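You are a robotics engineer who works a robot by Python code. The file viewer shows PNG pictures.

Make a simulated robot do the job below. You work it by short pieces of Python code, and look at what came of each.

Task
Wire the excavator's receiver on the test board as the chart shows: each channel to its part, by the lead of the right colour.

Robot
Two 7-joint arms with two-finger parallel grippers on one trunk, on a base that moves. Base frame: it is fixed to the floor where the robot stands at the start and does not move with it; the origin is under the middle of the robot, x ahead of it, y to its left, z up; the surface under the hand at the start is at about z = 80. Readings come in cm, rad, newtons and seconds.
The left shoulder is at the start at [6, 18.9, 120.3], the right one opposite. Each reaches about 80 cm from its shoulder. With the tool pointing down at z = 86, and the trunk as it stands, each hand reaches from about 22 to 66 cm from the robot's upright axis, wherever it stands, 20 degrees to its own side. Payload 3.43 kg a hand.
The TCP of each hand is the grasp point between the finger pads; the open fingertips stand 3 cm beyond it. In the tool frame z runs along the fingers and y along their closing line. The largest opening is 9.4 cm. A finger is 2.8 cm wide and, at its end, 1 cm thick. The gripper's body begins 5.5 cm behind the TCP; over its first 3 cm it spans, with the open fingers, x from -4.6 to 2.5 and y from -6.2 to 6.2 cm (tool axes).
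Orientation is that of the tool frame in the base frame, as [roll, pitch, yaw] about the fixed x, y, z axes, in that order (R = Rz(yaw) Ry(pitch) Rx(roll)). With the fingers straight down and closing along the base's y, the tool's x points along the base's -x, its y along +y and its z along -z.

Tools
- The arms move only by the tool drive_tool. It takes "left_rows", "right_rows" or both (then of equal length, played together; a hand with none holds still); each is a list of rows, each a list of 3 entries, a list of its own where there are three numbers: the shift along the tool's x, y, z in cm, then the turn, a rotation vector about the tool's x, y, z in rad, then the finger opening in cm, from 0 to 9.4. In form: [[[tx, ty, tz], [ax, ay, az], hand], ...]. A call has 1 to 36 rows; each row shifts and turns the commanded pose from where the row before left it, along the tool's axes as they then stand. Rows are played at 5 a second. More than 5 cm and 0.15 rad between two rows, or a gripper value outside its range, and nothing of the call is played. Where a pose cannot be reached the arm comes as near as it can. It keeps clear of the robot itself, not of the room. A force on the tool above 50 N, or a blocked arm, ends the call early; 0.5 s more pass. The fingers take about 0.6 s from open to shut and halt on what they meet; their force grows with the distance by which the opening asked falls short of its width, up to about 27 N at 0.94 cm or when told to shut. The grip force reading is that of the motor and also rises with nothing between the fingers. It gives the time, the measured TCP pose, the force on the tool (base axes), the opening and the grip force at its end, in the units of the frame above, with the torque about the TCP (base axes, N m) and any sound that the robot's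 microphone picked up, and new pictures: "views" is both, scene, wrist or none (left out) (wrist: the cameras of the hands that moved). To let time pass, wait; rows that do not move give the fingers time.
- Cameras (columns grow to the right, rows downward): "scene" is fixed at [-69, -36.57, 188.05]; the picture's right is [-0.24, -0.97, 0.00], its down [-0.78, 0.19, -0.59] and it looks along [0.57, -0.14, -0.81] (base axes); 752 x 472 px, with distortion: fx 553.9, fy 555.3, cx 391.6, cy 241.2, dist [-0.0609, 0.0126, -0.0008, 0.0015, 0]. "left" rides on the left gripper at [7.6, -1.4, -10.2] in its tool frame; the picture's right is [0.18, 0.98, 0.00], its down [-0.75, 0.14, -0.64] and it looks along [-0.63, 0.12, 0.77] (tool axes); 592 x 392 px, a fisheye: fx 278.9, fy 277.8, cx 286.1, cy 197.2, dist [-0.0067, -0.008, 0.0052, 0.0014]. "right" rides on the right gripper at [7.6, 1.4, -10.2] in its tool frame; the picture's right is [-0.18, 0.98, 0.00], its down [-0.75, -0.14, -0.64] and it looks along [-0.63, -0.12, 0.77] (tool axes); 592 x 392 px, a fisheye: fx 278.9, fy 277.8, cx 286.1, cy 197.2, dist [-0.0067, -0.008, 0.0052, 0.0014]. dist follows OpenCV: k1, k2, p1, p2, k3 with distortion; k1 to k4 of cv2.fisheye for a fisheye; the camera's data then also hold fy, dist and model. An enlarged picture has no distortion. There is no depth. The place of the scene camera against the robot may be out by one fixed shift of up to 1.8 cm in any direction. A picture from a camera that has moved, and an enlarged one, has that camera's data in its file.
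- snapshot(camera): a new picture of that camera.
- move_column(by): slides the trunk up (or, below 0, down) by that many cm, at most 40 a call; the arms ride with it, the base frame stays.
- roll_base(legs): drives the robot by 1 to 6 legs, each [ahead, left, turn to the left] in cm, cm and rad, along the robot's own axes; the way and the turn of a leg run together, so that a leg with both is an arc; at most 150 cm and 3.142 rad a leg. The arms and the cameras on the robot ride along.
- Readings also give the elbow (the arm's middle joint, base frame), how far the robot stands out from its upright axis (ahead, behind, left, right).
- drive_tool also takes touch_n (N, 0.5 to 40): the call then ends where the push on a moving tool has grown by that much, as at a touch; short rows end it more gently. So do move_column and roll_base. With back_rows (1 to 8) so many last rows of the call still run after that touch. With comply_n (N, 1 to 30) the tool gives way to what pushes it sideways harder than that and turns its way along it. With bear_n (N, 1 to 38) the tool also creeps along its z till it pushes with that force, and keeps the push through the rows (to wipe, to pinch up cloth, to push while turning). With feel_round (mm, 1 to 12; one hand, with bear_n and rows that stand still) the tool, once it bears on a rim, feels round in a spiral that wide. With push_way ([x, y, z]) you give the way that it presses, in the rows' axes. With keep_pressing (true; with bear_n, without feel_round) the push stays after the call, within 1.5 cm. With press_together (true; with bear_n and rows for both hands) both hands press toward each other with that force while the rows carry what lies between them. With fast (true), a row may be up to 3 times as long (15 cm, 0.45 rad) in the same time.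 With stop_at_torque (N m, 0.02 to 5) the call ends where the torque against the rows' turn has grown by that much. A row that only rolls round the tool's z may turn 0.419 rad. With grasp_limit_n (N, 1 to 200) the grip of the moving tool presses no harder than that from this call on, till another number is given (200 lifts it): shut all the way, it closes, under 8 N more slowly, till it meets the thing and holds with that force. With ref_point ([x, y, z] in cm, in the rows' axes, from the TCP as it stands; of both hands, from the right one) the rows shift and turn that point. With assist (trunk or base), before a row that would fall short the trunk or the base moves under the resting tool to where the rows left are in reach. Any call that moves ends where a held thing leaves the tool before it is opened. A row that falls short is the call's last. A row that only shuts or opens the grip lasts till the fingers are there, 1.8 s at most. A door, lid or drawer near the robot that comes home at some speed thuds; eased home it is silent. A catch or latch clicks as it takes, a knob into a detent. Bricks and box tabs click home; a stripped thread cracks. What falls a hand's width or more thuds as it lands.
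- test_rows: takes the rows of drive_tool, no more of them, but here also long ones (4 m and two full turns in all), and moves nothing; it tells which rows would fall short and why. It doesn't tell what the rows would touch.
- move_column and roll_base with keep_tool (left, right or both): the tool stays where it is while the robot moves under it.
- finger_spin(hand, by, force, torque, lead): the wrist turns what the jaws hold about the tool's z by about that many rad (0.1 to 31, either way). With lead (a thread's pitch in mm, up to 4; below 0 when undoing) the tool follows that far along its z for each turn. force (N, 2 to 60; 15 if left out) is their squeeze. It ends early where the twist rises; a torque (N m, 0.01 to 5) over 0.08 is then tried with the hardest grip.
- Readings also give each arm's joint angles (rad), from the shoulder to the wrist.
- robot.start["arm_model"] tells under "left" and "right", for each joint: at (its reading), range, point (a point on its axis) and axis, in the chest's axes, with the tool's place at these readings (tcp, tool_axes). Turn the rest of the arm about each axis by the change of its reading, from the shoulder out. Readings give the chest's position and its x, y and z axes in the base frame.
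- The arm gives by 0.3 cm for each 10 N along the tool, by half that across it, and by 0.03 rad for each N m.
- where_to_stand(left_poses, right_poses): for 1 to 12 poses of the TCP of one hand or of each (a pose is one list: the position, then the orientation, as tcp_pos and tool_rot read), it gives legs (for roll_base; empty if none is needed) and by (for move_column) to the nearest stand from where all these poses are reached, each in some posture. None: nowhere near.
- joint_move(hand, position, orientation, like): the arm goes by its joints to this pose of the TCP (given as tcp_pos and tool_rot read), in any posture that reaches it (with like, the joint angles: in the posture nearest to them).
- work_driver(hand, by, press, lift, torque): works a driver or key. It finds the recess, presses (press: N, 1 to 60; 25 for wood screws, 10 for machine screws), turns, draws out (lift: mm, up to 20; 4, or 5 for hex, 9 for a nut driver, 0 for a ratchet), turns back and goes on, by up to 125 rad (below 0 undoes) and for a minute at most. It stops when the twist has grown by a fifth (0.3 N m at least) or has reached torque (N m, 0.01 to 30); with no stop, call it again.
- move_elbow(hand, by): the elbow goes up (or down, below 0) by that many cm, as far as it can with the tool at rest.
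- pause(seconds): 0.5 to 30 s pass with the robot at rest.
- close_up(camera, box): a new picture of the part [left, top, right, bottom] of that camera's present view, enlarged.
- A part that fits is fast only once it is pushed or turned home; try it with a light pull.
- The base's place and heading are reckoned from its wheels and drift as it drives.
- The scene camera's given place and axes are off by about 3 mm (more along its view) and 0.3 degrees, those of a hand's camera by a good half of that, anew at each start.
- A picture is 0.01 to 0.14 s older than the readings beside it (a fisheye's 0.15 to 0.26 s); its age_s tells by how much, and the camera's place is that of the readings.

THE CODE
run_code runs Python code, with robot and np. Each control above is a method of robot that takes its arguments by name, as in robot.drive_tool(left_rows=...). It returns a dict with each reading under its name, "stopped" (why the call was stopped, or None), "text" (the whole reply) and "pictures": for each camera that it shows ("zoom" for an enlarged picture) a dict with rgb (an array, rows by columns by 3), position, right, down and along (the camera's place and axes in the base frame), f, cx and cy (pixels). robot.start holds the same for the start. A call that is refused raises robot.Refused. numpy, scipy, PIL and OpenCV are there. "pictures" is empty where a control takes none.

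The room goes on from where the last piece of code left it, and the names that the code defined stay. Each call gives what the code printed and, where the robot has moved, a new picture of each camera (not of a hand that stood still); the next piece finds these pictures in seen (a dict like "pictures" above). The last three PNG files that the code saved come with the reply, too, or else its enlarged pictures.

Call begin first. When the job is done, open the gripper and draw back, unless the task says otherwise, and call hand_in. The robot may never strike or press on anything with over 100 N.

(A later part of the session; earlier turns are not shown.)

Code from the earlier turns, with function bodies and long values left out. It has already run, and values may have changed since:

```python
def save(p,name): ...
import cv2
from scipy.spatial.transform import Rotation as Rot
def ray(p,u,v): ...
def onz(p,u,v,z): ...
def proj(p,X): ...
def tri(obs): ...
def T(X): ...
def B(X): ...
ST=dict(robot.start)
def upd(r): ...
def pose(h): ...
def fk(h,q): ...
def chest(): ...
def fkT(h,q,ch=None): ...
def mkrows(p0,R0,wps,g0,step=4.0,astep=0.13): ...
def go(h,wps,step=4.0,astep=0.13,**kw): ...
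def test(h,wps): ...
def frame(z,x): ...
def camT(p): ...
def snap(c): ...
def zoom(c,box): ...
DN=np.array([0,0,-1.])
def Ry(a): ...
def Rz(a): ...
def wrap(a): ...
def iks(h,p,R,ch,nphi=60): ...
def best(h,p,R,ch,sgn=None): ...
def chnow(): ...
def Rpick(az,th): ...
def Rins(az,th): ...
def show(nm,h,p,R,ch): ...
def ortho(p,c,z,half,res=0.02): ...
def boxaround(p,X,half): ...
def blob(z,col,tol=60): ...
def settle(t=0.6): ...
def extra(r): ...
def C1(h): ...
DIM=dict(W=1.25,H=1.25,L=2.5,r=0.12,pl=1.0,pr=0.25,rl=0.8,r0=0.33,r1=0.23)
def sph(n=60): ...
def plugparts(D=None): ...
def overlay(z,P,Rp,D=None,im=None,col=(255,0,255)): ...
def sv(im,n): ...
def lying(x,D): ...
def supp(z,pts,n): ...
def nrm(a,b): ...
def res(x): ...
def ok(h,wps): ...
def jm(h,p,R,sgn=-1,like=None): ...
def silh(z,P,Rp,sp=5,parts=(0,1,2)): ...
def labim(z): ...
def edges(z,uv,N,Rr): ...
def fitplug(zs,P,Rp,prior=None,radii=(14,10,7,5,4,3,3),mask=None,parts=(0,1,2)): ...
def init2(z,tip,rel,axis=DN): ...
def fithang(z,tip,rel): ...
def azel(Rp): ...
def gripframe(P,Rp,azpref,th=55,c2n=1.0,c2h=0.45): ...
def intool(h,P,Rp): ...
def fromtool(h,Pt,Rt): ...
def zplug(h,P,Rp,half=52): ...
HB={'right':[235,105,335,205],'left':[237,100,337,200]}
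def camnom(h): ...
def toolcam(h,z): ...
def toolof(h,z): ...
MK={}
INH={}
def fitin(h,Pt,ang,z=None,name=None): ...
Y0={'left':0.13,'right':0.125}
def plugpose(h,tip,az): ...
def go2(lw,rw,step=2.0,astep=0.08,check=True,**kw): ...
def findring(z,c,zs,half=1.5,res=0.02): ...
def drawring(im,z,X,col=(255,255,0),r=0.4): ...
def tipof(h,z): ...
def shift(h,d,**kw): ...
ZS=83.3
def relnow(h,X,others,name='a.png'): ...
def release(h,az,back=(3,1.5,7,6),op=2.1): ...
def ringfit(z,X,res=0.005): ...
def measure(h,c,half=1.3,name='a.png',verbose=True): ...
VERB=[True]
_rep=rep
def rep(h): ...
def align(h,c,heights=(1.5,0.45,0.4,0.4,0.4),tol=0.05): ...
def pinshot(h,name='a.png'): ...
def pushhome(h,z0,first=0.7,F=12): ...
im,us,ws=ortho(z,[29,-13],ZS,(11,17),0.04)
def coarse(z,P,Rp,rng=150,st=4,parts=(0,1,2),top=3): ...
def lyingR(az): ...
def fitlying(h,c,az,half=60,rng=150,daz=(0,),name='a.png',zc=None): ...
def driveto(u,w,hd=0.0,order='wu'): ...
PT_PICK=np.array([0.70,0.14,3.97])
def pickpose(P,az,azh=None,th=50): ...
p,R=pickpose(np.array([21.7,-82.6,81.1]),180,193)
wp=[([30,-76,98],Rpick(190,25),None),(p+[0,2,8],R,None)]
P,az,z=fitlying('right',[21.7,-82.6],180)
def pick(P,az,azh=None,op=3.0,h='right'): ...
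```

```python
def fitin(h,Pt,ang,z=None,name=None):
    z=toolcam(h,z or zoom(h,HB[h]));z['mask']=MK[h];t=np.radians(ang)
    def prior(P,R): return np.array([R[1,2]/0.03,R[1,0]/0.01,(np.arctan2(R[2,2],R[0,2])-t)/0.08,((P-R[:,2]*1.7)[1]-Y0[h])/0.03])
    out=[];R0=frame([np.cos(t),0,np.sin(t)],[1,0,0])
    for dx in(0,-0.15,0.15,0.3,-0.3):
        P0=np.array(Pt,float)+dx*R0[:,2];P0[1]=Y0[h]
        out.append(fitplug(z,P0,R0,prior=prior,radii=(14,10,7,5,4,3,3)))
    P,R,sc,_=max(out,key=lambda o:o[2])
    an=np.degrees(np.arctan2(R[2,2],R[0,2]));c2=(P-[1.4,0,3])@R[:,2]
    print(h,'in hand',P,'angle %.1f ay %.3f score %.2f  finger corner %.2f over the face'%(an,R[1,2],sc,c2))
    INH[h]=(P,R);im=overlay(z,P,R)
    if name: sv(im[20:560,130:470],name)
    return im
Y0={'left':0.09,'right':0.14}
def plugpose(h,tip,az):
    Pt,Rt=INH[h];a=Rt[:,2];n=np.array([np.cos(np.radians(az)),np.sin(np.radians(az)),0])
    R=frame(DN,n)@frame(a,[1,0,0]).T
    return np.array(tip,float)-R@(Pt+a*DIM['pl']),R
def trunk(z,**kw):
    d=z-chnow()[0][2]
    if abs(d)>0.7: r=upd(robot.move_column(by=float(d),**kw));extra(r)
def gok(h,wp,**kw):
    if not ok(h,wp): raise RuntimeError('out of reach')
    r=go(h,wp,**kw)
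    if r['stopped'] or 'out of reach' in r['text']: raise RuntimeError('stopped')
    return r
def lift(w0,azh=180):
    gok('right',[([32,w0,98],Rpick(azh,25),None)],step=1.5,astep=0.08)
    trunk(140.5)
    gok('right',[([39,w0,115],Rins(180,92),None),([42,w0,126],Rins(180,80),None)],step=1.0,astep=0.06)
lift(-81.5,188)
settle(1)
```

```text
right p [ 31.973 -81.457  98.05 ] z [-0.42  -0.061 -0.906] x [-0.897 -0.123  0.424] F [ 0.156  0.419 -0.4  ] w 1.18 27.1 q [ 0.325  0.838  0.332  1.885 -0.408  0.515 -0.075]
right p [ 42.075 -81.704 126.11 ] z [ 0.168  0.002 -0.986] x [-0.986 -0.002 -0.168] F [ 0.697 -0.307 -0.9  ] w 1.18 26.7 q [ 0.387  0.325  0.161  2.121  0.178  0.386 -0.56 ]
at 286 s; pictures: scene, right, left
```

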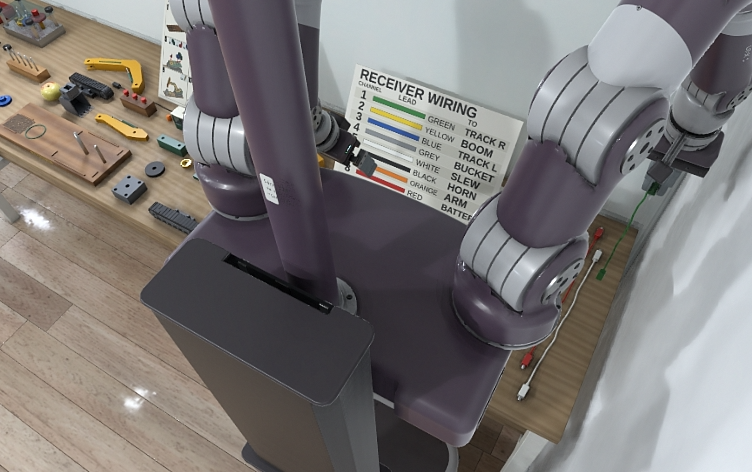

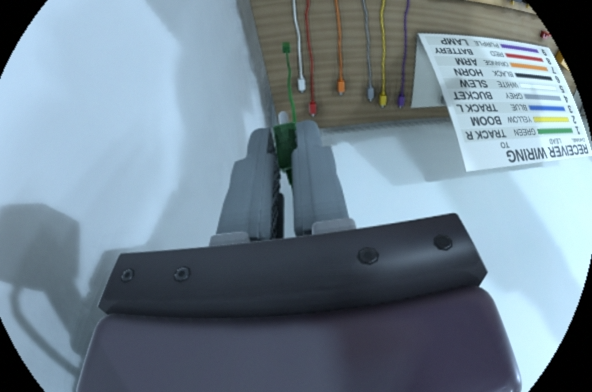

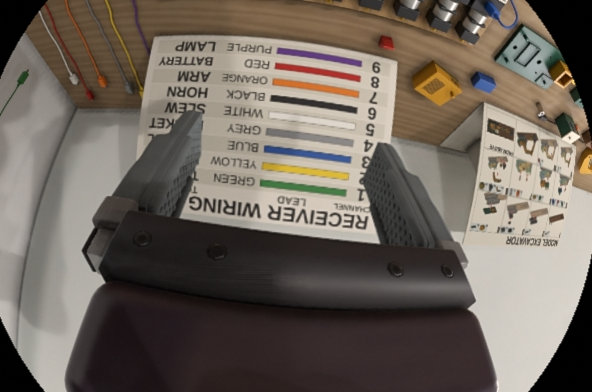

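```python
def carry(ub=-17,wb=-22):
    c,hd=chnow()
    gok('right',[([42,c[1]-19,131],Rins(180,80),None)],step=1.0,astep=0.06)
    driveto(ub,wb,order='uw');c,hd=chnow();ws=c[1]-19
    gok('right',[([c[0]+42,ws,131],Rins(180,78),None),([c[0]+50,ws,131],Rins(180,50),None),plugpose('right',[32,ws+6,127],-122)+(None,)],step=1.2,astep=0.06)
def prehang(wait=10):
    tip,ax=tipof('right',snap('right'));P=tip+[2.2,1.9,-31.5];Rp=frame(DN,[np.cos(np.radians(148)),np.sin(np.radians(148)),0])
    pg,Rg,n=gripframe(P,Rp,150)
    gok('left',[(pg+n*14+[0,0,4],Rg,7.0),(pg+n*6+[0,0,0.3],Rg,7.0)]);settle(wait)
    return P,Rp
def findhang(P,Rp,half=62,rng=190,name='a.png',yaws=(-15,0,15)):
    z=zplug('left',P,Rp,half);out=[];pr=lambda P,R:R[:2,2]/0.15
    for P0,s in coarse(z,P,Rp,rng,top=3): out.append(fitplug(z,P0,Rp,prior=pr))
    P,Rp,sc,_=max(out,key=lambda o:o[2])
    for yw in yaws: out.append(fitplug(z,P,Rp@Rz(np.radians(yw)),prior=pr))
    P,Rp,sc,_=max(out,key=lambda o:o[2]);print('hang',P,azel(Rp),'score %.2f'%sc,np.array([o[2] for o in out]))
    if name: sv(overlay(z,P,Rp),name)
    return P,Rp,z
carry();P,Rp=prehang();print(P);P,Rp,z=findhang(P,Rp)
```

```text
right p [ 41.763 -68.965 131.07 ] z [ 0.175  0.002 -0.985] x [-0.985  0.001 -0.175] F [-0.063  0.214 -0.1  ] w 1.18 26.8 q [-0.012  0.159  0.11   2.206  0.005  0.489 -0.007]
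base (array([-16.499, -22.454, 140.37 ]), np.float64(-0.0251487275907122))
right p [ 31.038 -37.741 131.57 ] z [ 0.327  0.595 -0.734] x [-0.392 -0.621 -0.679] F [-0.205  0.219  0.4  ] w 1.17 27.0 q [ 0.204  0.531 -0.093  2.1   -1.955 -0.785  0.927]
left p [ 27.922 -29.503  99.46 ] z [ 0.488 -0.299 -0.82 ] x [-0.697  0.433 -0.572] F [-0.487  0.229  0.2  ] w 7.0 0.1 q [-0.581  0.983  0.761  1.321  0.063 -0.534 -0.014]
[ 34.283 -33.772  95.518]
hang [ 33.372 -33.222  96.03 ] axis [-0.134  0.067 -0.989] face az 135.2 score 0.33 [0.333 0.184 0.203 0.262 0.333 0.333]
at 316 s; pictures: scene, right, left, a.png
```

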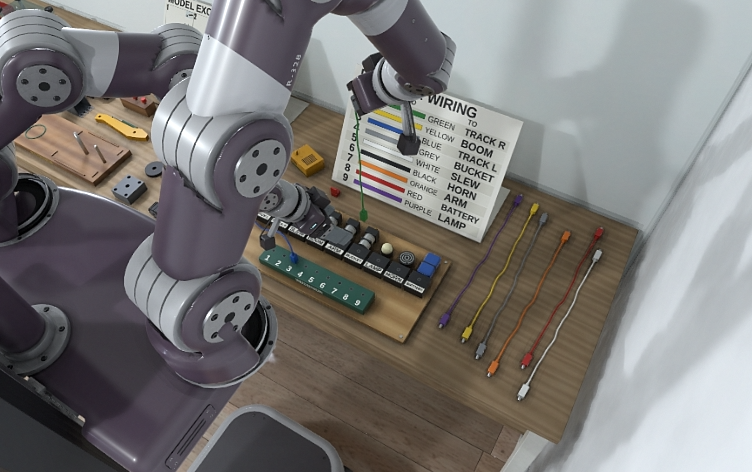

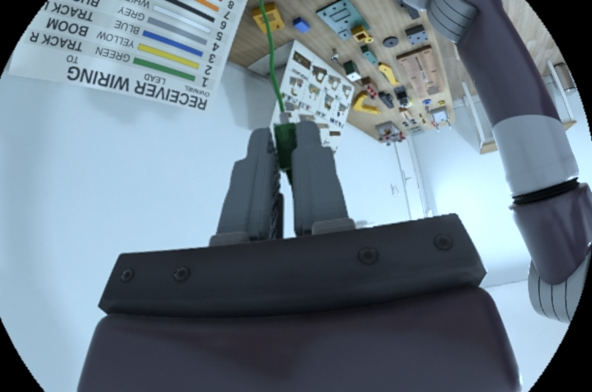

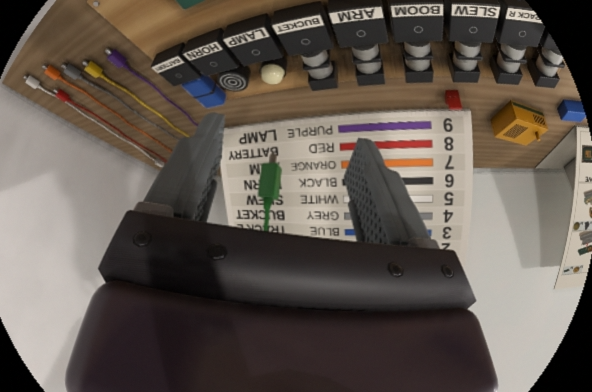

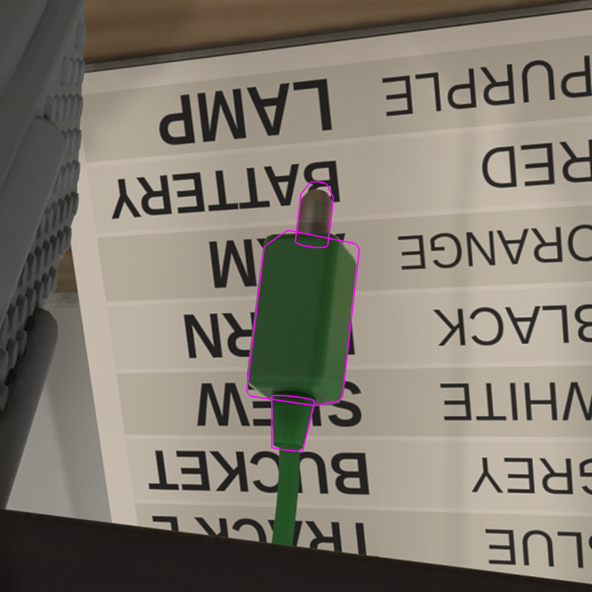

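```python
def findhang(P,Rp,half=62,rng=190,name='a.png',yaws=range(-36,46,9),z=None):
    z=z or zplug('left',P,Rp,half);out=[];pr=lambda P,R:R[:2,2]/0.05
    for P0,s in coarse(z,P,Rp,rng,top=3): out.append(fitplug(z,P0,Rp,prior=pr))
    P,R1,sc,_=max(out,key=lambda o:o[2])
    for yw in yaws: out.append(fitplug(z,P,Rp@Rz(np.radians(yw)),prior=pr))
    P,Rp,sc,_=max(out,key=lambda o:o[2]);print('hang',P,azel(Rp),'score %.2f'%sc,np.array([o[2] for o in out]))
    if name: sv(overlay(z,P,Rp),name)
    return P,Rp,z
P,Rp,z=findhang(P,frame(DN,[-0.85,0.53,0]))
```

```text
hang [ 33.781 -33.427  95.905] axis [-0.023  0.005 -1.   ] face az 79.8 score 0.39 [0.333 0.214 0.178 0.388 0.389 0.389 0.389 0.332 0.331 0.332 0.332 0.387 0.39 ]
at 316 s; pictures: a.png
```

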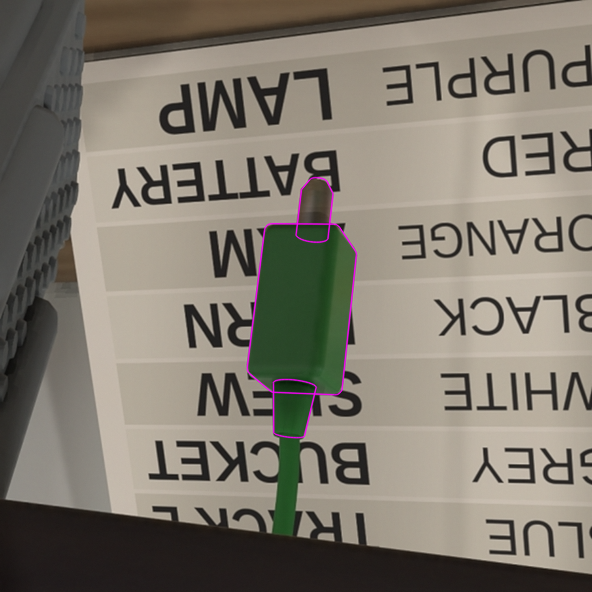

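```python
def grab(P,Rp,azpref=155):
    VERB[0]=False
    try:
        pg,Rg,n=gripframe(P,Rp,azpref,c2h=0.45)
        gok('left',[(pg+n*5,Rg,5.0),(pg,Rg,5.0)],step=1.5);settle(1)
        z=zplug('left',P,Rp);pr=lambda P,R:R[:2,2]/0.05
        out=[fitplug(z,P0,Rp@Rz(a),prior=pr) for P0,s in coarse(z,P,Rp,80,top=1) for a in(-0.2,-0.1,0,0.1,0.2)]
        P2,Rp2,sc,_=max(out,key=lambda o:o[2]);sv(overlay(z,P2,Rp2)[40:560,130:470],'a.png')
        d=gripframe(P2,Rp2,azpref,c2h=0.45)[0]-toolof('left',z)[0];print('between fingers',azel(Rp2),'score %.2f'%sc,'correction',d)
        if np.linalg.norm(d)>0.8: return False
        if np.linalg.norm(d)>0.2: shift('left',d);settle(0.5)
        go('left',[(None,None,1.9),(None,None,None),(None,None,0.0)]);settle(0.5)
        _rep('left')
        if not 1.1<ST['left_gripper_width']<1.3: return False
        fitin('left',[0.9,0.09,3.88],55,name='b.png');return True
    finally: VERB[0]=True
CH1=np.array([23.9,-14.0,ZS]);BA=np.radians(-0.9)
def sock(k): return CH1+Rz(BA)@np.array([0,-3.0*(k-1),0])
PARTN=['TRACK L','TRACK R','SLEW','BOOM','ARM','BUCKET','LAMP','HORN','BATTERY']
def part(n): return CH1+Rz(BA)@np.array([9.39,8.8-5.2*PARTN.index(n),0])
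if grab(P,Rp):
    trunk(129.5,keep_tool='left')
    go2([plugpose('left',[19.5,-14,ZS+11],180)],[plugpose('right',[33,-14,113],-120)])
    go2([plugpose('left',sock(1)+[-3.5,0,2.2],180)],[plugpose('right',[34,-11,104],-100)]);settle(1)
```

```text
between fingers axis [-0.098  0.004 -0.995] face az 83.9 score 0.38 correction [0.297 0.09  0.002]
left p [ 32.456 -33.383  99.57 ] z [ 0.542 -0.103 -0.834] x [-0.821  0.15  -0.551] F [-0.068  0.073  0.7  ] w 1.19 27.1 q [-0.688  1.196  0.442  1.216  0.901 -0.361 -0.412]
left in hand [1.012 0.1   3.934] angle 53.8 ay -0.007 score 0.37  finger corner 0.52 over the face
left p [ 18.051 -13.932  99.05 ] z [ 0.587  0.009 -0.809] x [-0.809 -0.001 -0.588] F [0.361 0.2   0.1  ] w 1.19 26.6 q [-0.538  0.407  1.037  1.958  0.442 -0.859  0.176]
right p [ 31.859 -15.851 117.48 ] z [ 0.299  0.608 -0.735] x [-0.367 -0.638 -0.677] F [-0.687  0.59   1.   ] w 1.17 26.6 q [-0.375  0.627 -0.016  1.951 -1.55  -0.487  0.983]
left p [ 18.799 -14.178  90.04 ] z [ 0.597  0.008 -0.802] x [-0.802 -0.004 -0.597] F [0.517 0.619 0.4  ] w 1.19 27.1 q [-0.536  0.752  1.103  1.621  0.414 -0.939  0.216]
right p [ 33.788 -13.286 108.71 ] z [ 0.084  0.676 -0.732] x [-0.129 -0.721 -0.681] F [ 0.371  0.482 -0.5  ] w 1.17 27.4 q [-0.354  0.969 -0.017  1.63  -1.789 -0.677  0.902]
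at 331 s; pictures: scene, right, left, a.png, b.png
```

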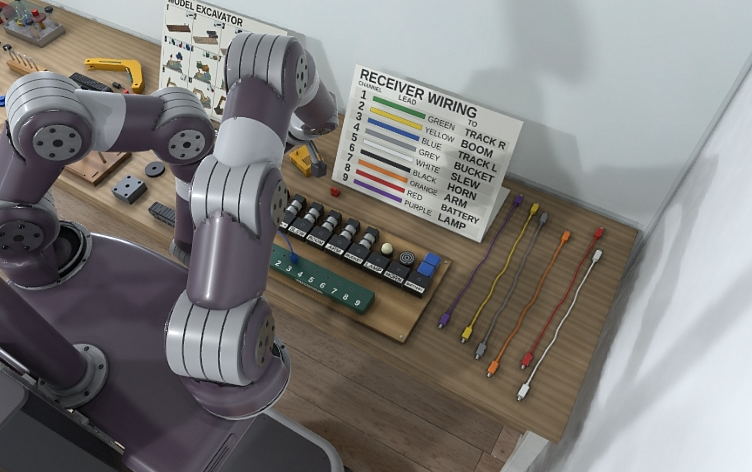

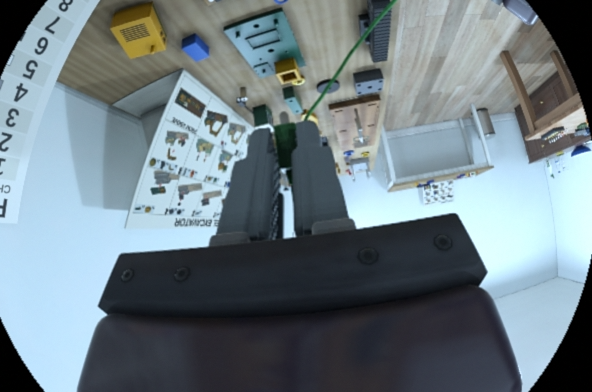

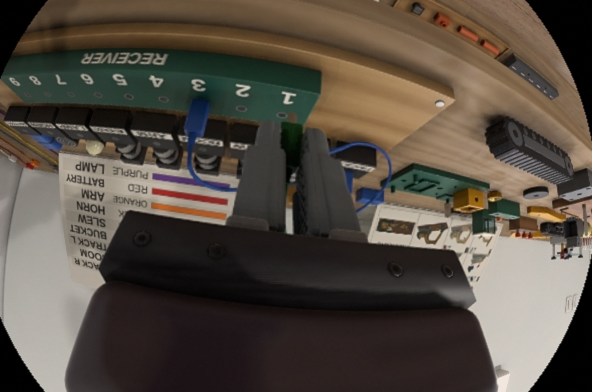

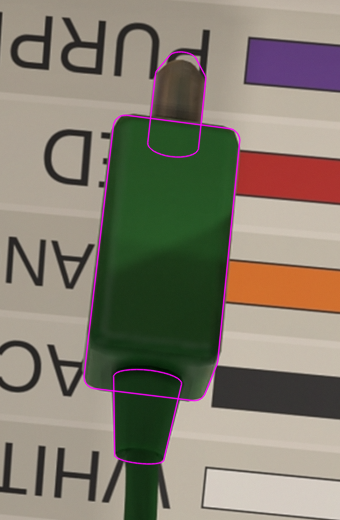

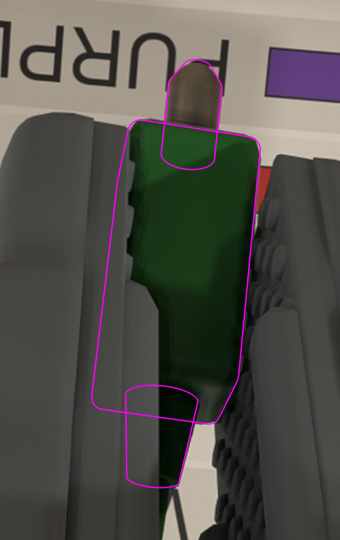

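```python
def refit(h,name='b.png'):
    Pt,Rt=INH[h];fitin(h,Pt,np.degrees(np.arctan2(Rt[2,2],Rt[0,2])),name=name)
refit('left')
X,d,good=align('left',sock(1),heights=(1.5,0.5,0.4,0.4,0.4));print(good)
```

```text
left in hand [0.962 0.127 4.032] angle 54.1 ay -0.002 score 0.37  finger corner 0.58 over the face
  socket [ 24.297 -14.332  83.368] s 0.48 k 0.994 e 0.003 axis [ 0.015  0.001 -1.   ] d [ 3.908 -0.297 -2.031] 
  socket [ 24.434 -14.294  83.282] s 0.50 k 1.009 e 0.003 axis [ 0.014  0.001 -1.   ] d [ 0.048  0.046 -1.685] 
  socket [ 24.465 -14.326  83.282] s 0.46 k 1.000 e 0.003 axis [ 0.014  0.    -1.   ] d [ 0.161  0.037 -0.502] 
  socket [ 24.496 -14.292  83.237] s 0.45 k 1.005 e 0.003 axis [ 0.014  0.001 -1.   ] d [ 0.006 -0.013 -0.327] 
True
at 336 s; pictures: scene, left, b.png, a.png
```

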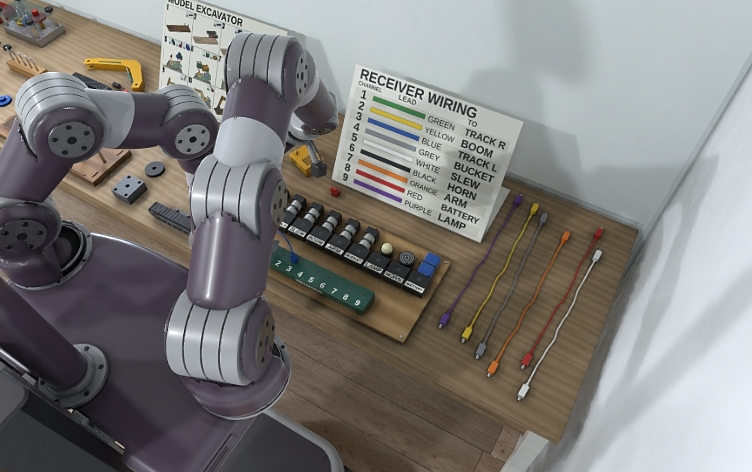

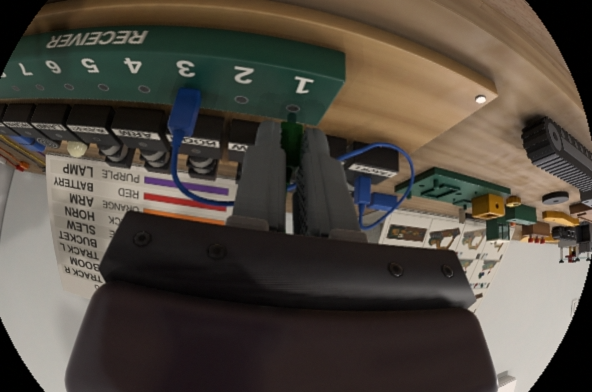

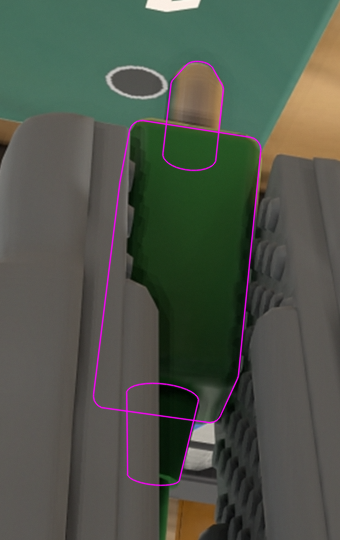

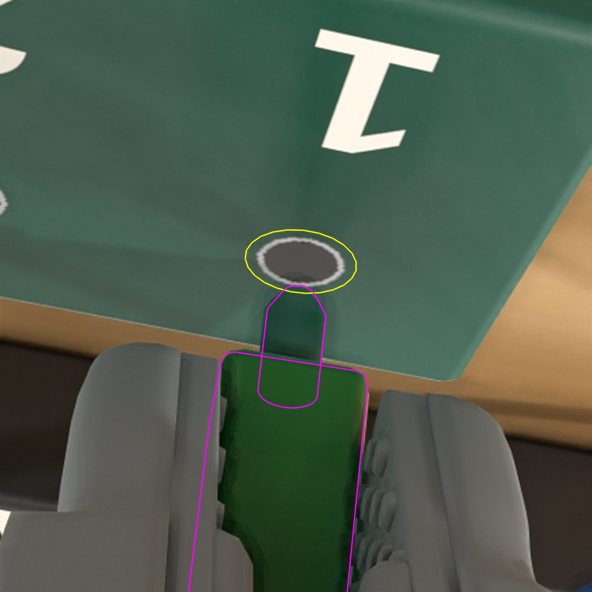

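```python
def enter(h,d):
    z0=pose(h)[0][2]+d[2]
    r=shift(h,[d[0]*0.7,d[1]*0.7,d[2]-0.6],step=0.1,touch_n=4.5);settle(0.5)
    dep=z0-pose(h)[0][2];print('depth %.2f'%dep,T(ST[h+'_force']));pinshot(h,'a.png');return z0,dep
_extra=extra
def extra(r):
    ks=('t:','left_','right_','trunk travel','robot x','stands out','chest','left joints allow','right joints allow','stopped')
    ls=[l for l in r['text'].split('\n') if l.strip() and not l.startswith(ks)]
    if r.get('stopped') or ls: print('   >>',(r.get('stopped') or '')[:90],'|',' | '.join(ls))
CH1[:2]+=(X-sock(1))[:2]
z0,dep=enter('left',d)
if dep>0.33: pushhome('left',z0,0.6);pinshot('left','b.png')
```

```text
>> stopped in row 10 (left hand): the force on the tool changed by as much as was asked; the  | 
left p [ 22.829 -14.467  87.59 ] z [ 0.597  0.011 -0.802] x [-0.802 -0.006 -0.597] F [ 0.293  0.273 -0.3  ] w 1.19 27.3 q [-0.457  0.873  1.028  1.477  0.391 -0.857  0.138]
depth 0.48 [-0.185  0.785  0.4  ]
  depth 0.82 F [-0.267  2.486  6.3  ]
   >>  | heard: snap
  depth 0.97 F [1.141 2.295 8.5  ]
  depth 0.96 F [-1.461  2.74   8.4  ]
  depth 0.97 F [-1.15   1.526 11.3  ]
  depth 0.98 F [-3.158  0.747 16.6  ]
at 346 s; pictures: scene, left, a.png, b.png
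```

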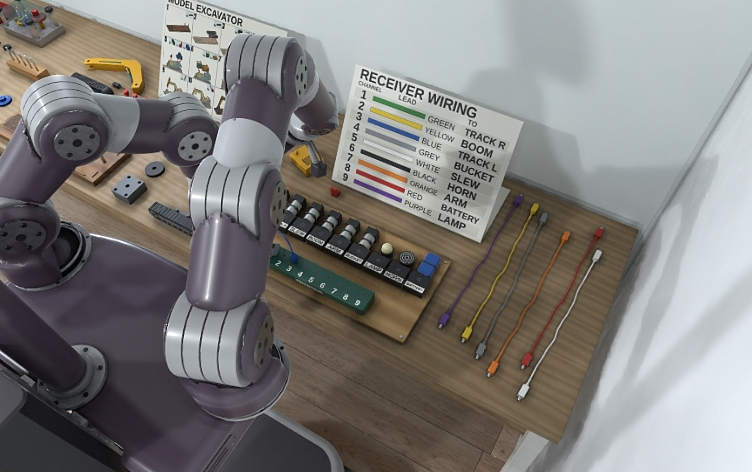

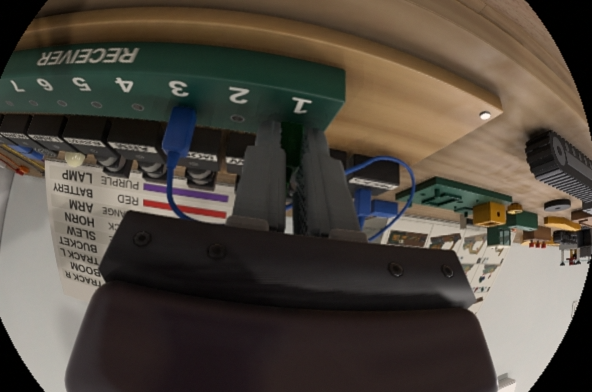

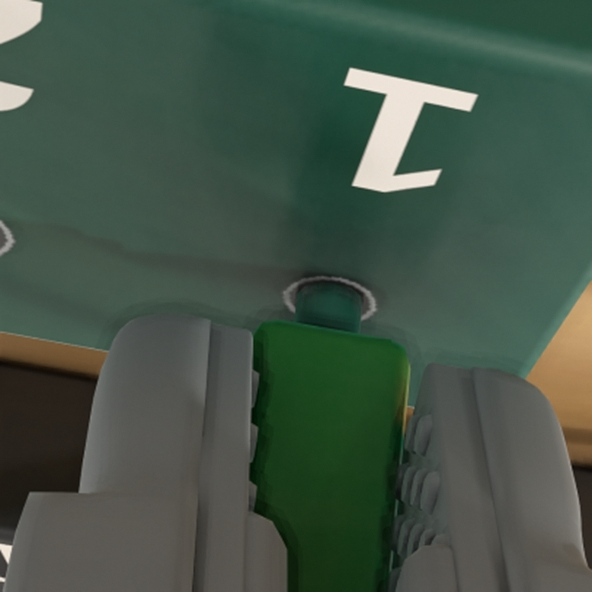

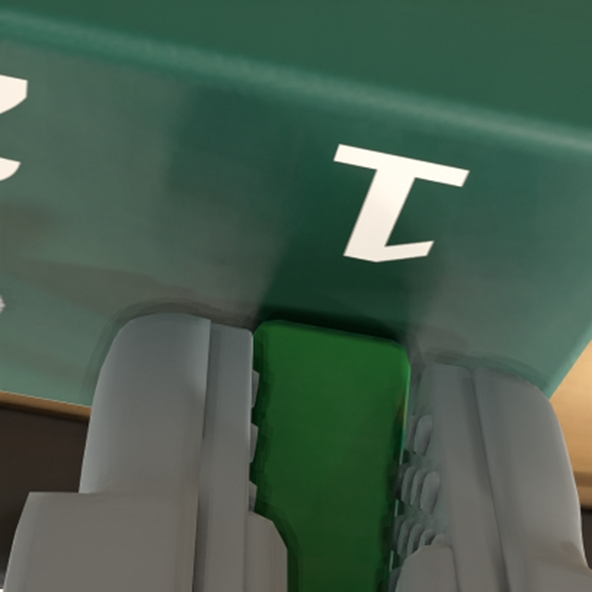

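```python
def leftaway(w=-2):
    VERB[0]=False
    try:
        z=release('left',180);save(z,'b.png')
        gok('left',[([14,w,102],Rins(175,60),9.4)])
    finally: VERB[0]=True
def topart(n,over=4,az=-90):
    c=part(n)
    gok('right',[plugpose('right',c+[-1,over,13],az)+(None,),plugpose('right',c+[-0.5,over*0.7,9],az)+(None,),plugpose('right',c+[0,0,7],az)+(None,),plugpose('right',c+[0,-0.5,3.5],az)+(None,)],step=1.0,astep=0.06)
    settle(1.5);refit('right','c.png')
leftaway()
topart('TRACK R')
X,d,good=align('right',part('TRACK R')+[0.25,-0.4,0.15]);print(good)
```

```text
>>  | left hand out of reach, approached as far as the arm can: row 2 (row 2: the arm would meet the robot's body; short by 2.2 cm and 0.017 rad)
Traceback (most recent call last):
  File "code64", line 12, in <module>
    leftaway()
    ~~~~~~~~^^
  File "code64", line 6, in leftaway
    gok('left',[([14,w,102],Rins(175,60),9.4)])
    ~~~^^^^^^^^^^^^^^^^^^^^^^^^^^^^^^^^^^^^^^^^
  File "code58", line 26, in gok
    if r['stopped'] or 'out of reach' in r['text']: raise RuntimeError('stopped')
                                                    ^^^^^^^^^^^^^^^^^^^^^^^^^^^^^
RuntimeError: stopped
at 354 s; pictures: scene, left, b.png
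```

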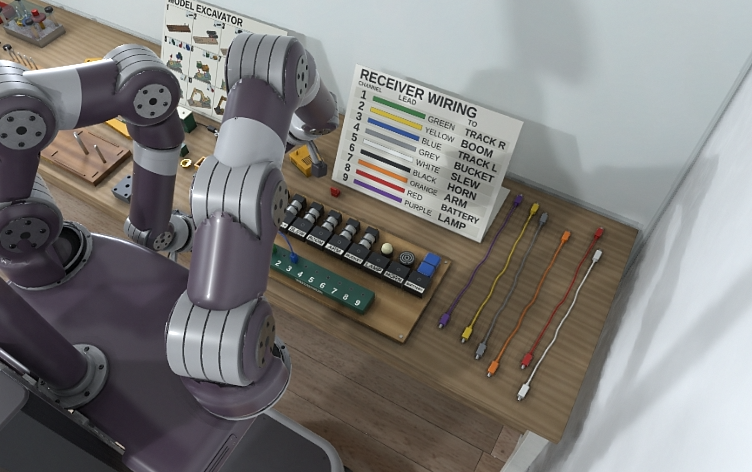

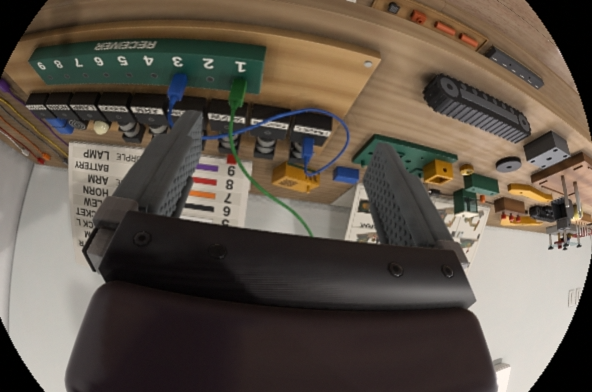

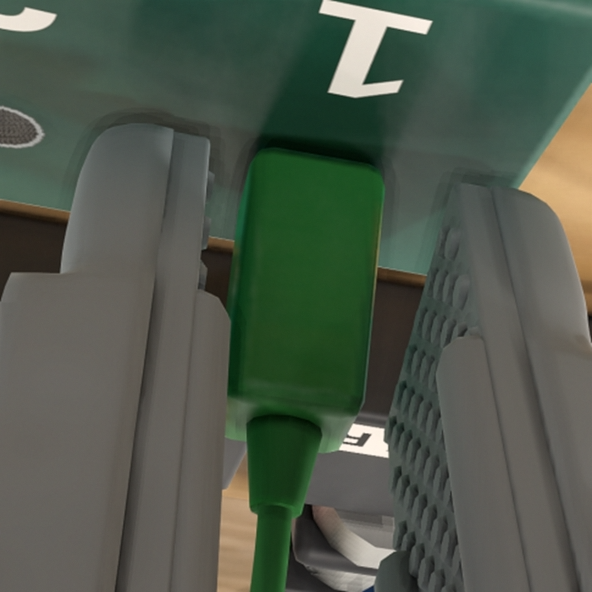

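```python
rep('left')
gok('left',[([17,3,101],Rins(185,66),9.4)])
def leftaway(w=3):
    VERB[0]=False
    try:
        z=release('left',180,back=(2.5,1.2,5,6));save(z,'b.png')
        p,R=pose('left')
        gok('left',[([18.5,p[1],99],Rins(180,64),None),([17.5,w,102],Rins(185,66),9.4)])
    finally: VERB[0]=True
topart('TRACK R')
X,d,good=align('right',part('TRACK R')+[0.25,-0.4,0.15]);print(good)
save(zoom('left',[20,20,300,220]),'b.png')
```

```text
left p [15.006 -9.743 96.04 ] z [ 0.562 -0.012 -0.827] x [-0.827  0.024 -0.562] F [ 0.497  0.053 -0.9  ] w 9.38 0.1 q [-0.372  0.471  1.164  1.944  0.246 -1.018  0.176]
left p [ 17.106   2.771 100.93 ] z [ 0.408  0.036 -0.912] x [-0.909 -0.076 -0.41 ] F [-0.555  0.302  0.4  ] w 9.38 0.0 q [ 0.332  0.3    0.909  2.101 -0.161 -0.59  -0.07 ]
right p [ 34.137 -13.631  91.51 ] z [-0.036  0.68  -0.733] x [ 0.    -0.733 -0.68 ] F [ 0.035  0.989 -0.2  ] w 1.17 27.3 q [-0.323  1.489  0.     1.155 -1.866 -0.763  0.768]
right in hand [0.936 0.14  4.016] angle 47.9 ay -0.006 score 0.38  finger corner 0.44 over the face
  socket [ 33.974 -11.325  83.428] s 0.42 k 1.002 e 0.004 axis [-0.02   0.014 -1.   ] d [ 0.013  0.216 -3.456] 
  socket [ 33.948 -11.448  83.552] s 0.40 k 0.985 e 0.005 axis [-0.022  0.013 -1.   ] d [ 0.068  0.123 -1.502] 
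  socket [ 33.914 -11.56   83.555] s 0.40 k 1.000 e 0.004 axis [-0.021  0.014 -1.   ] d [ 0.017 -0.074 -0.444] 
  socket [ 33.935 -11.438  83.523] s 0.43 k 1.004 e 0.003 axis [-0.023  0.012 -1.   ] d [-0.059 -0.02  -0.428] 
  socket [ 34.    -11.623  83.508] s 0.44 k 1.002 e 0.003 axis [-0.023  0.014 -1.   ] d [ 0.012  0.022 -0.331] 
True
at 368 s; pictures: scene, right, left, c.png, a.png, b.png
```

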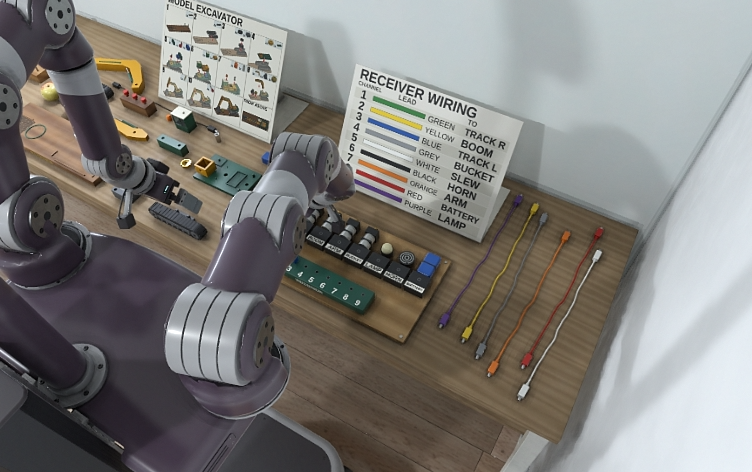

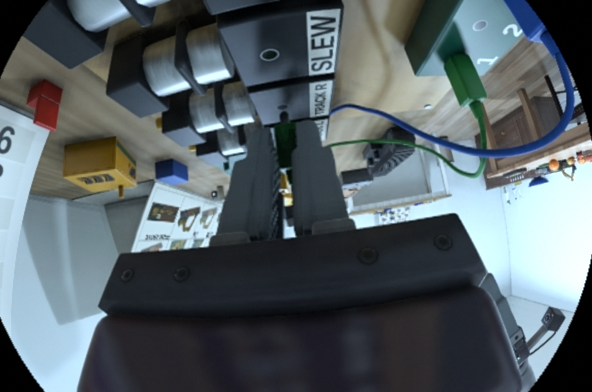

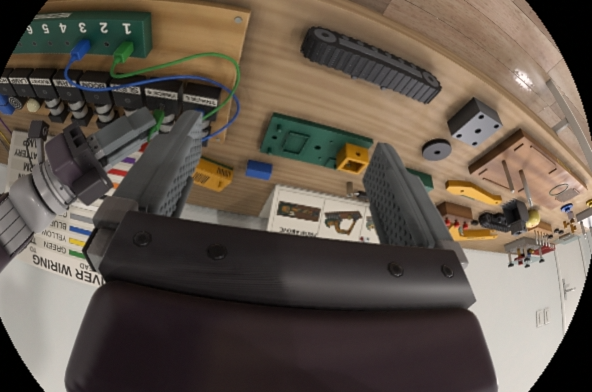

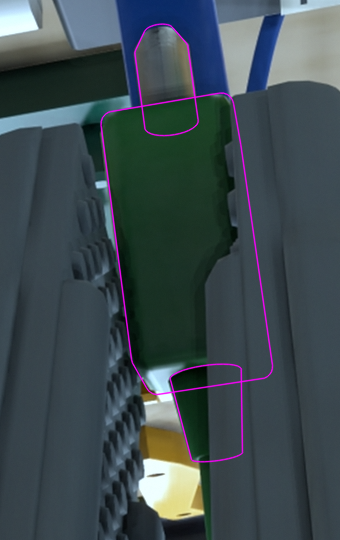

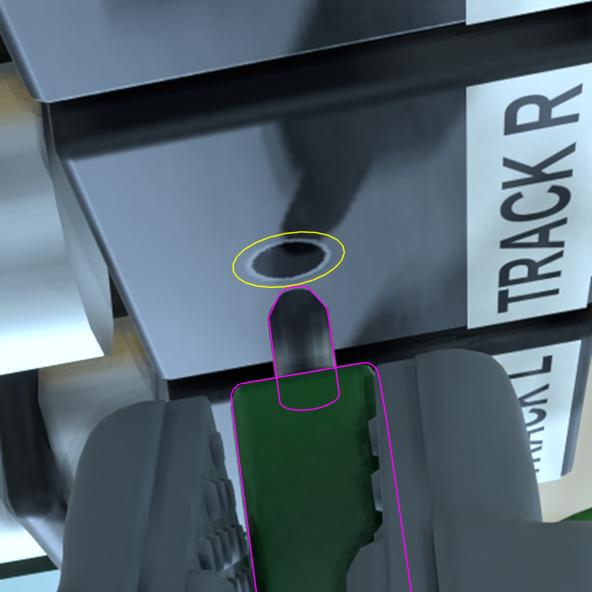

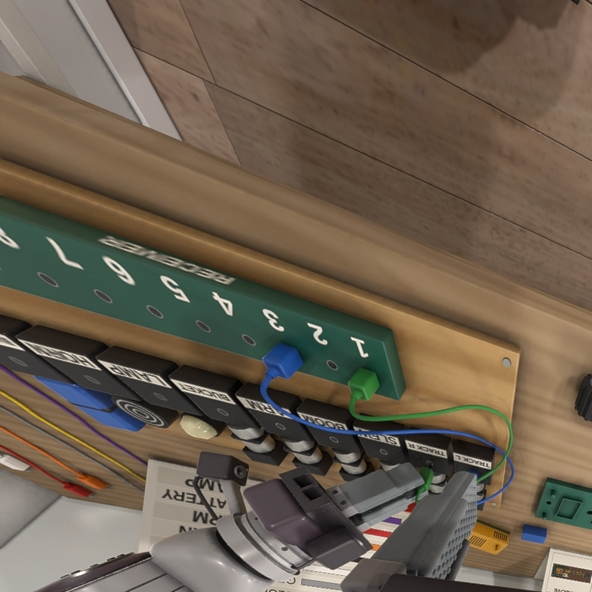

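```python
def upright(h):
    p,R=pose(h);Pt,Rt=INH[h];a=R@Rt[:,2];tt=Pt+Rt[:,2]*DIM['pl'];rv=np.cross(a,DN)
    if np.linalg.norm(rv)>0.012:
        R2=Rot.from_rotvec(rv).as_matrix()@R;go(h,[(p+R@tt-R2@tt,R2,None)]);settle(0.5)
def plugin(h,X,d):
    z0,dep=enter(h,d)
    if dep>0.33:
        pushhome(h,z0,0.65);pinshot(h,'b.png');return z0-pose(h)[0][2]>0.8
    return False
shift('right',[0,0,0.3]);upright('right')
X,d,good=align('right',X,heights=(0.45,0.4,0.4,0.4))
if good: print(plugin('right',X,d))
```

```text
right p [ 34.18  -13.413  88.66 ] z [-0.037  0.68  -0.733] x [-0.001 -0.733 -0.68 ] F [ 0.311 -1.214 -1.2  ] w 1.17 26.9 q [-0.326  1.588 -0.012  1.056 -1.88  -0.764  0.789]
right p [ 34.098 -13.53   88.55 ] z [-0.018  0.669 -0.743] x [ 0.013 -0.743 -0.669] F [ 0.477 -0.512 -0.1  ] w 1.17 26.9 q [-0.333  1.564  0.002  1.084 -1.854 -0.735  0.747]
  socket [ 33.956 -11.487  83.427] s 0.39 k 1.011 e 0.004 axis [-0.    -0.002 -1.   ] d [ 0.075  0.161 -0.678] 
  socket [ 34.023 -11.567  83.402] s 0.41 k 1.003 e 0.004 axis [ 0.001 -0.    -1.   ] d [-0.105  0.003 -0.432] 
  socket [ 34.1   -11.372  83.404] s 0.53 k 1.000 e 0.003 axis [ 0.001 -0.001 -1.   ] d [ 0.018 -0.004 -0.353] 
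   >> stopped in row 8 (right hand): the force on the tool changed by as much as was asked; the  | 
right p [ 34.188 -13.378  87.91 ] z [-0.02   0.669 -0.743] x [ 0.012 -0.743 -0.669] F [-0.005 -0.141  0.6  ] w 1.17 27.0 q [-0.337  1.593 -0.005  1.051 -1.862 -0.737  0.764]
depth -0.02 [ 0.38  -1.287  1.3  ]
False
at 375 s; pictures: scene, a.png
```

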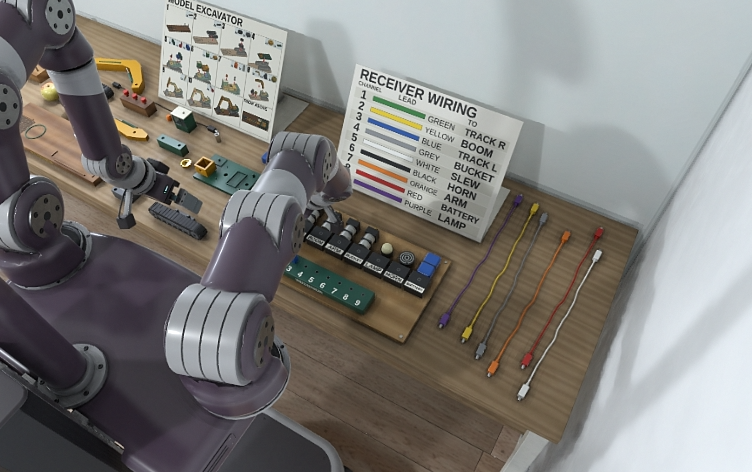

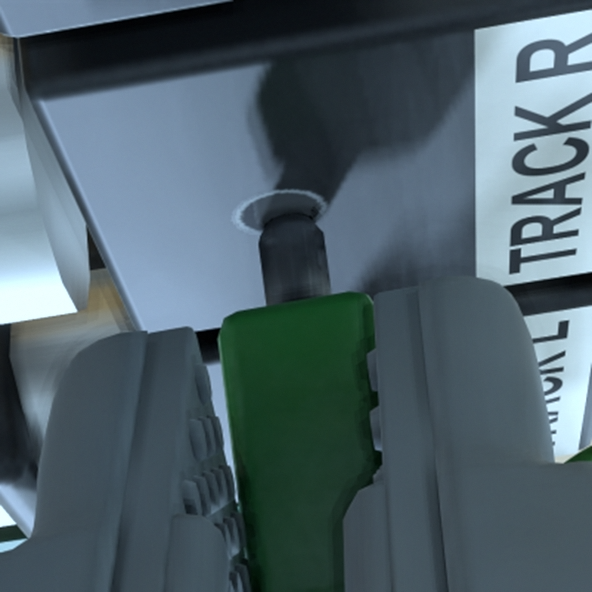

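```python
def offrim(h,name='a.png'):
    z=zoom(h,[HB[h][0]+10,HB[h][1]-20,HB[h][2]-10,HB[h][3]-40]);tip,ax=tipof(h,z)
    X,s=findring(z,tip,tip[2],0.6);X2,r_,e=ringfit(z,X)
    print('  rim offset',(X-tip)[:2],(X2-tip)[:2],'s %.2f r %.3f e %.3f'%(s,r_,np.abs(e).max()))
    im=z['rgb'].copy();drawring(im,z,X,r=0.45);drawring(im,z,tip,(255,0,255),r=0.14)
    if name: sv(im,name)
    return X-tip
d=offrim('right')
r=shift('right',[d[0],d[1],-0.03],step=0.06,touch_n=5);settle(0.5)
z0=pose('right')[0][2]
r=shift('right',[0,0,-0.6],step=0.1,touch_n=4.5);settle(0.5);print(z0-pose('right')[0][2],T(ST['right_force']));pinshot('right','b.png');
```

```text
rim offset [ 0.04 -0.06] [ 0.039 -0.052] s 0.29 r 0.375 e 0.014
right p [ 34.141 -13.298  87.82 ] z [-0.023  0.667 -0.744] x [ 0.015 -0.744 -0.668] F [0.439 0.409 0.7  ] w 1.17 27.1 q [-0.335  1.595 -0.005  1.049 -1.864 -0.738  0.764]
   >> stopped in row 3 (right hand): the force on the tool changed by as much as was asked; the  | 
right p [ 34.226 -13.492  87.93 ] z [-0.02   0.667 -0.744] x [ 0.014 -0.744 -0.668] F [-0.347 -1.827  0.9  ] w 1.17 27.2 q [-0.335  1.595 -0.005  1.049 -1.866 -0.735  0.766]
-0.10000000000000853 [ 0.345 -2.276  0.1  ]
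at 378 s; pictures: scene, a.png, b.png
```

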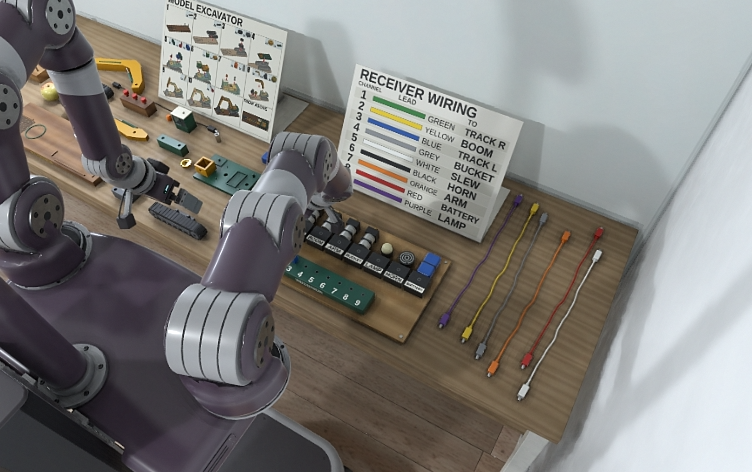

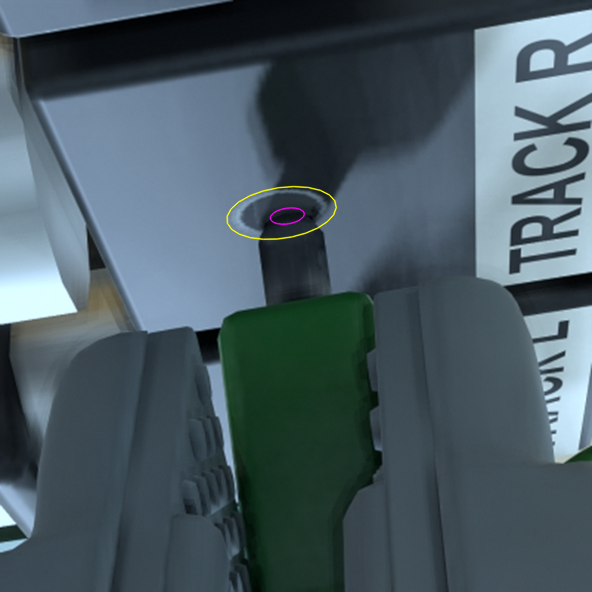

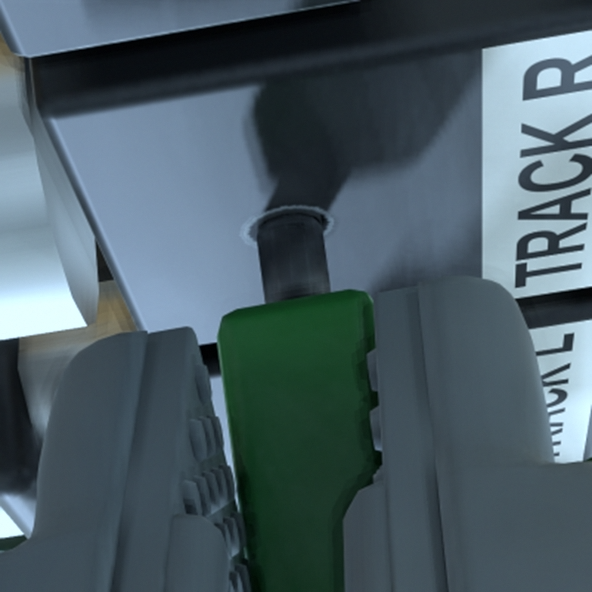

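```python
z0=pose('right')[0][2]+0.1
shift('right',[0,-0.06,0]);settle(0.5)
pushhome('right',z0,1.0);pinshot('right','b.png');
```

```text
right p [ 34.226 -13.492  87.93 ] z [-0.022  0.668 -0.744] x [ 0.014 -0.744 -0.668] F [-0.001 -2.052 -0.1  ] w 1.17 26.6 q [-0.335  1.595 -0.005  1.049 -1.866 -0.735  0.766]
   >>  | heard: snap
  depth 1.03 F [-1.181 -3.426  6.3  ]
  depth 0.95 F [-2.097 -3.323  6.6  ]
  depth 0.97 F [-1.657 -0.862  8.6  ]
  depth 0.99 F [-1.365 -0.589 13.6  ]
at 385 s; pictures: scene, right, b.png
```

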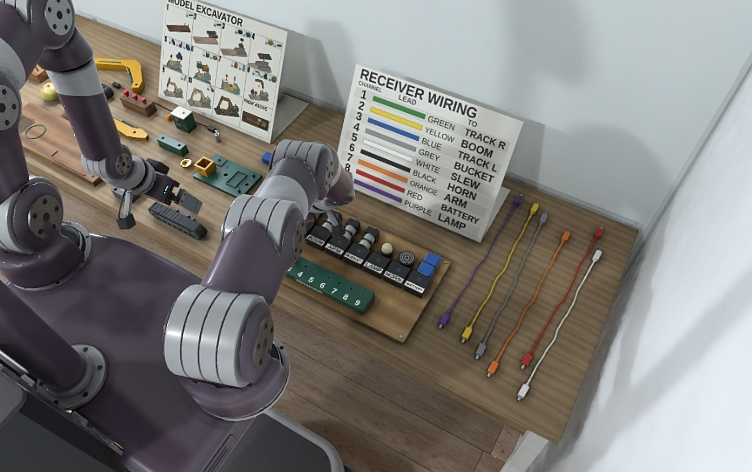

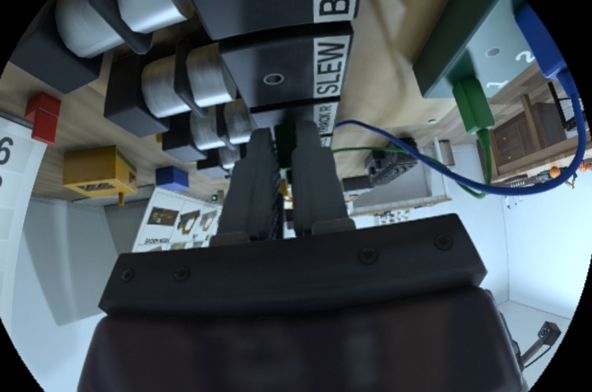

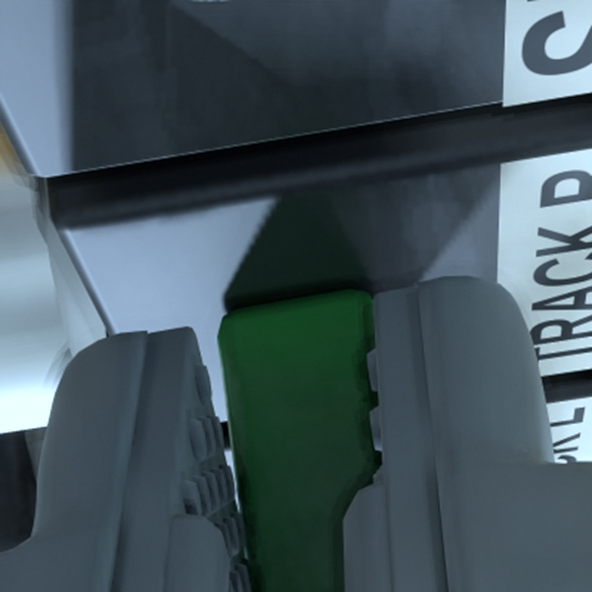

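```python
def rightaway(az=-90):
    VERB[0]=False
    try:
        z=release('right',az,back=(2.5,2,5,9));save(z,'c.png');p,R=pose('right')
        gok('right',[([33,p[1]-4,108],None,None)]);save(zoom('left',[20,10,300,210]),'b.png')
        c,hd=chnow();jm('right',[c[0]+43,c[1]-17,108],Rins(180,98),sgn=1);go('right',[(None,None,4.5)])
    finally: VERB[0]=True
def tolead(face,az,azh=None,wb=None,daz=(0,)):
    azh=az if azh is None else azh
    driveto(3.5+max(0,face[0]-21.5),max(-50,face[1]+14) if wb is None else wb)
    p,R=pickpose(np.array([face[0],face[1],81.1]),az,azh)
    gok('right',[([p[0]+4,p[1]+1,99],Rpick(azh,25),None),(p+[0,0.3,8],R,None)]);settle()
    return fitlying('right',face,az,daz=daz)
rightaway()
P,az,z=tolead([19.7,-76.3],177,180,daz=(-5,5))
```

```text
base (array([  2.93 , -49.418, 129.61 ]), np.float64(-0.0036490835309795377))
right p [ 23.093 -76.216  91.03 ] z [-0.767  0.004 -0.642] x [-0.642 -0.001  0.767] F [ 0.2   -0.361  0.7  ] w 4.47 0.1 q [ 0.258  1.269  0.258  1.747 -0.293  0.744  0.047]
lying [ 19.523 -75.987  81.531] az 174.0 score 0.39 [0.394 0.394 0.394 0.251]
at 405 s; pictures: scene, right, left, c.png, b.png, a.png
```

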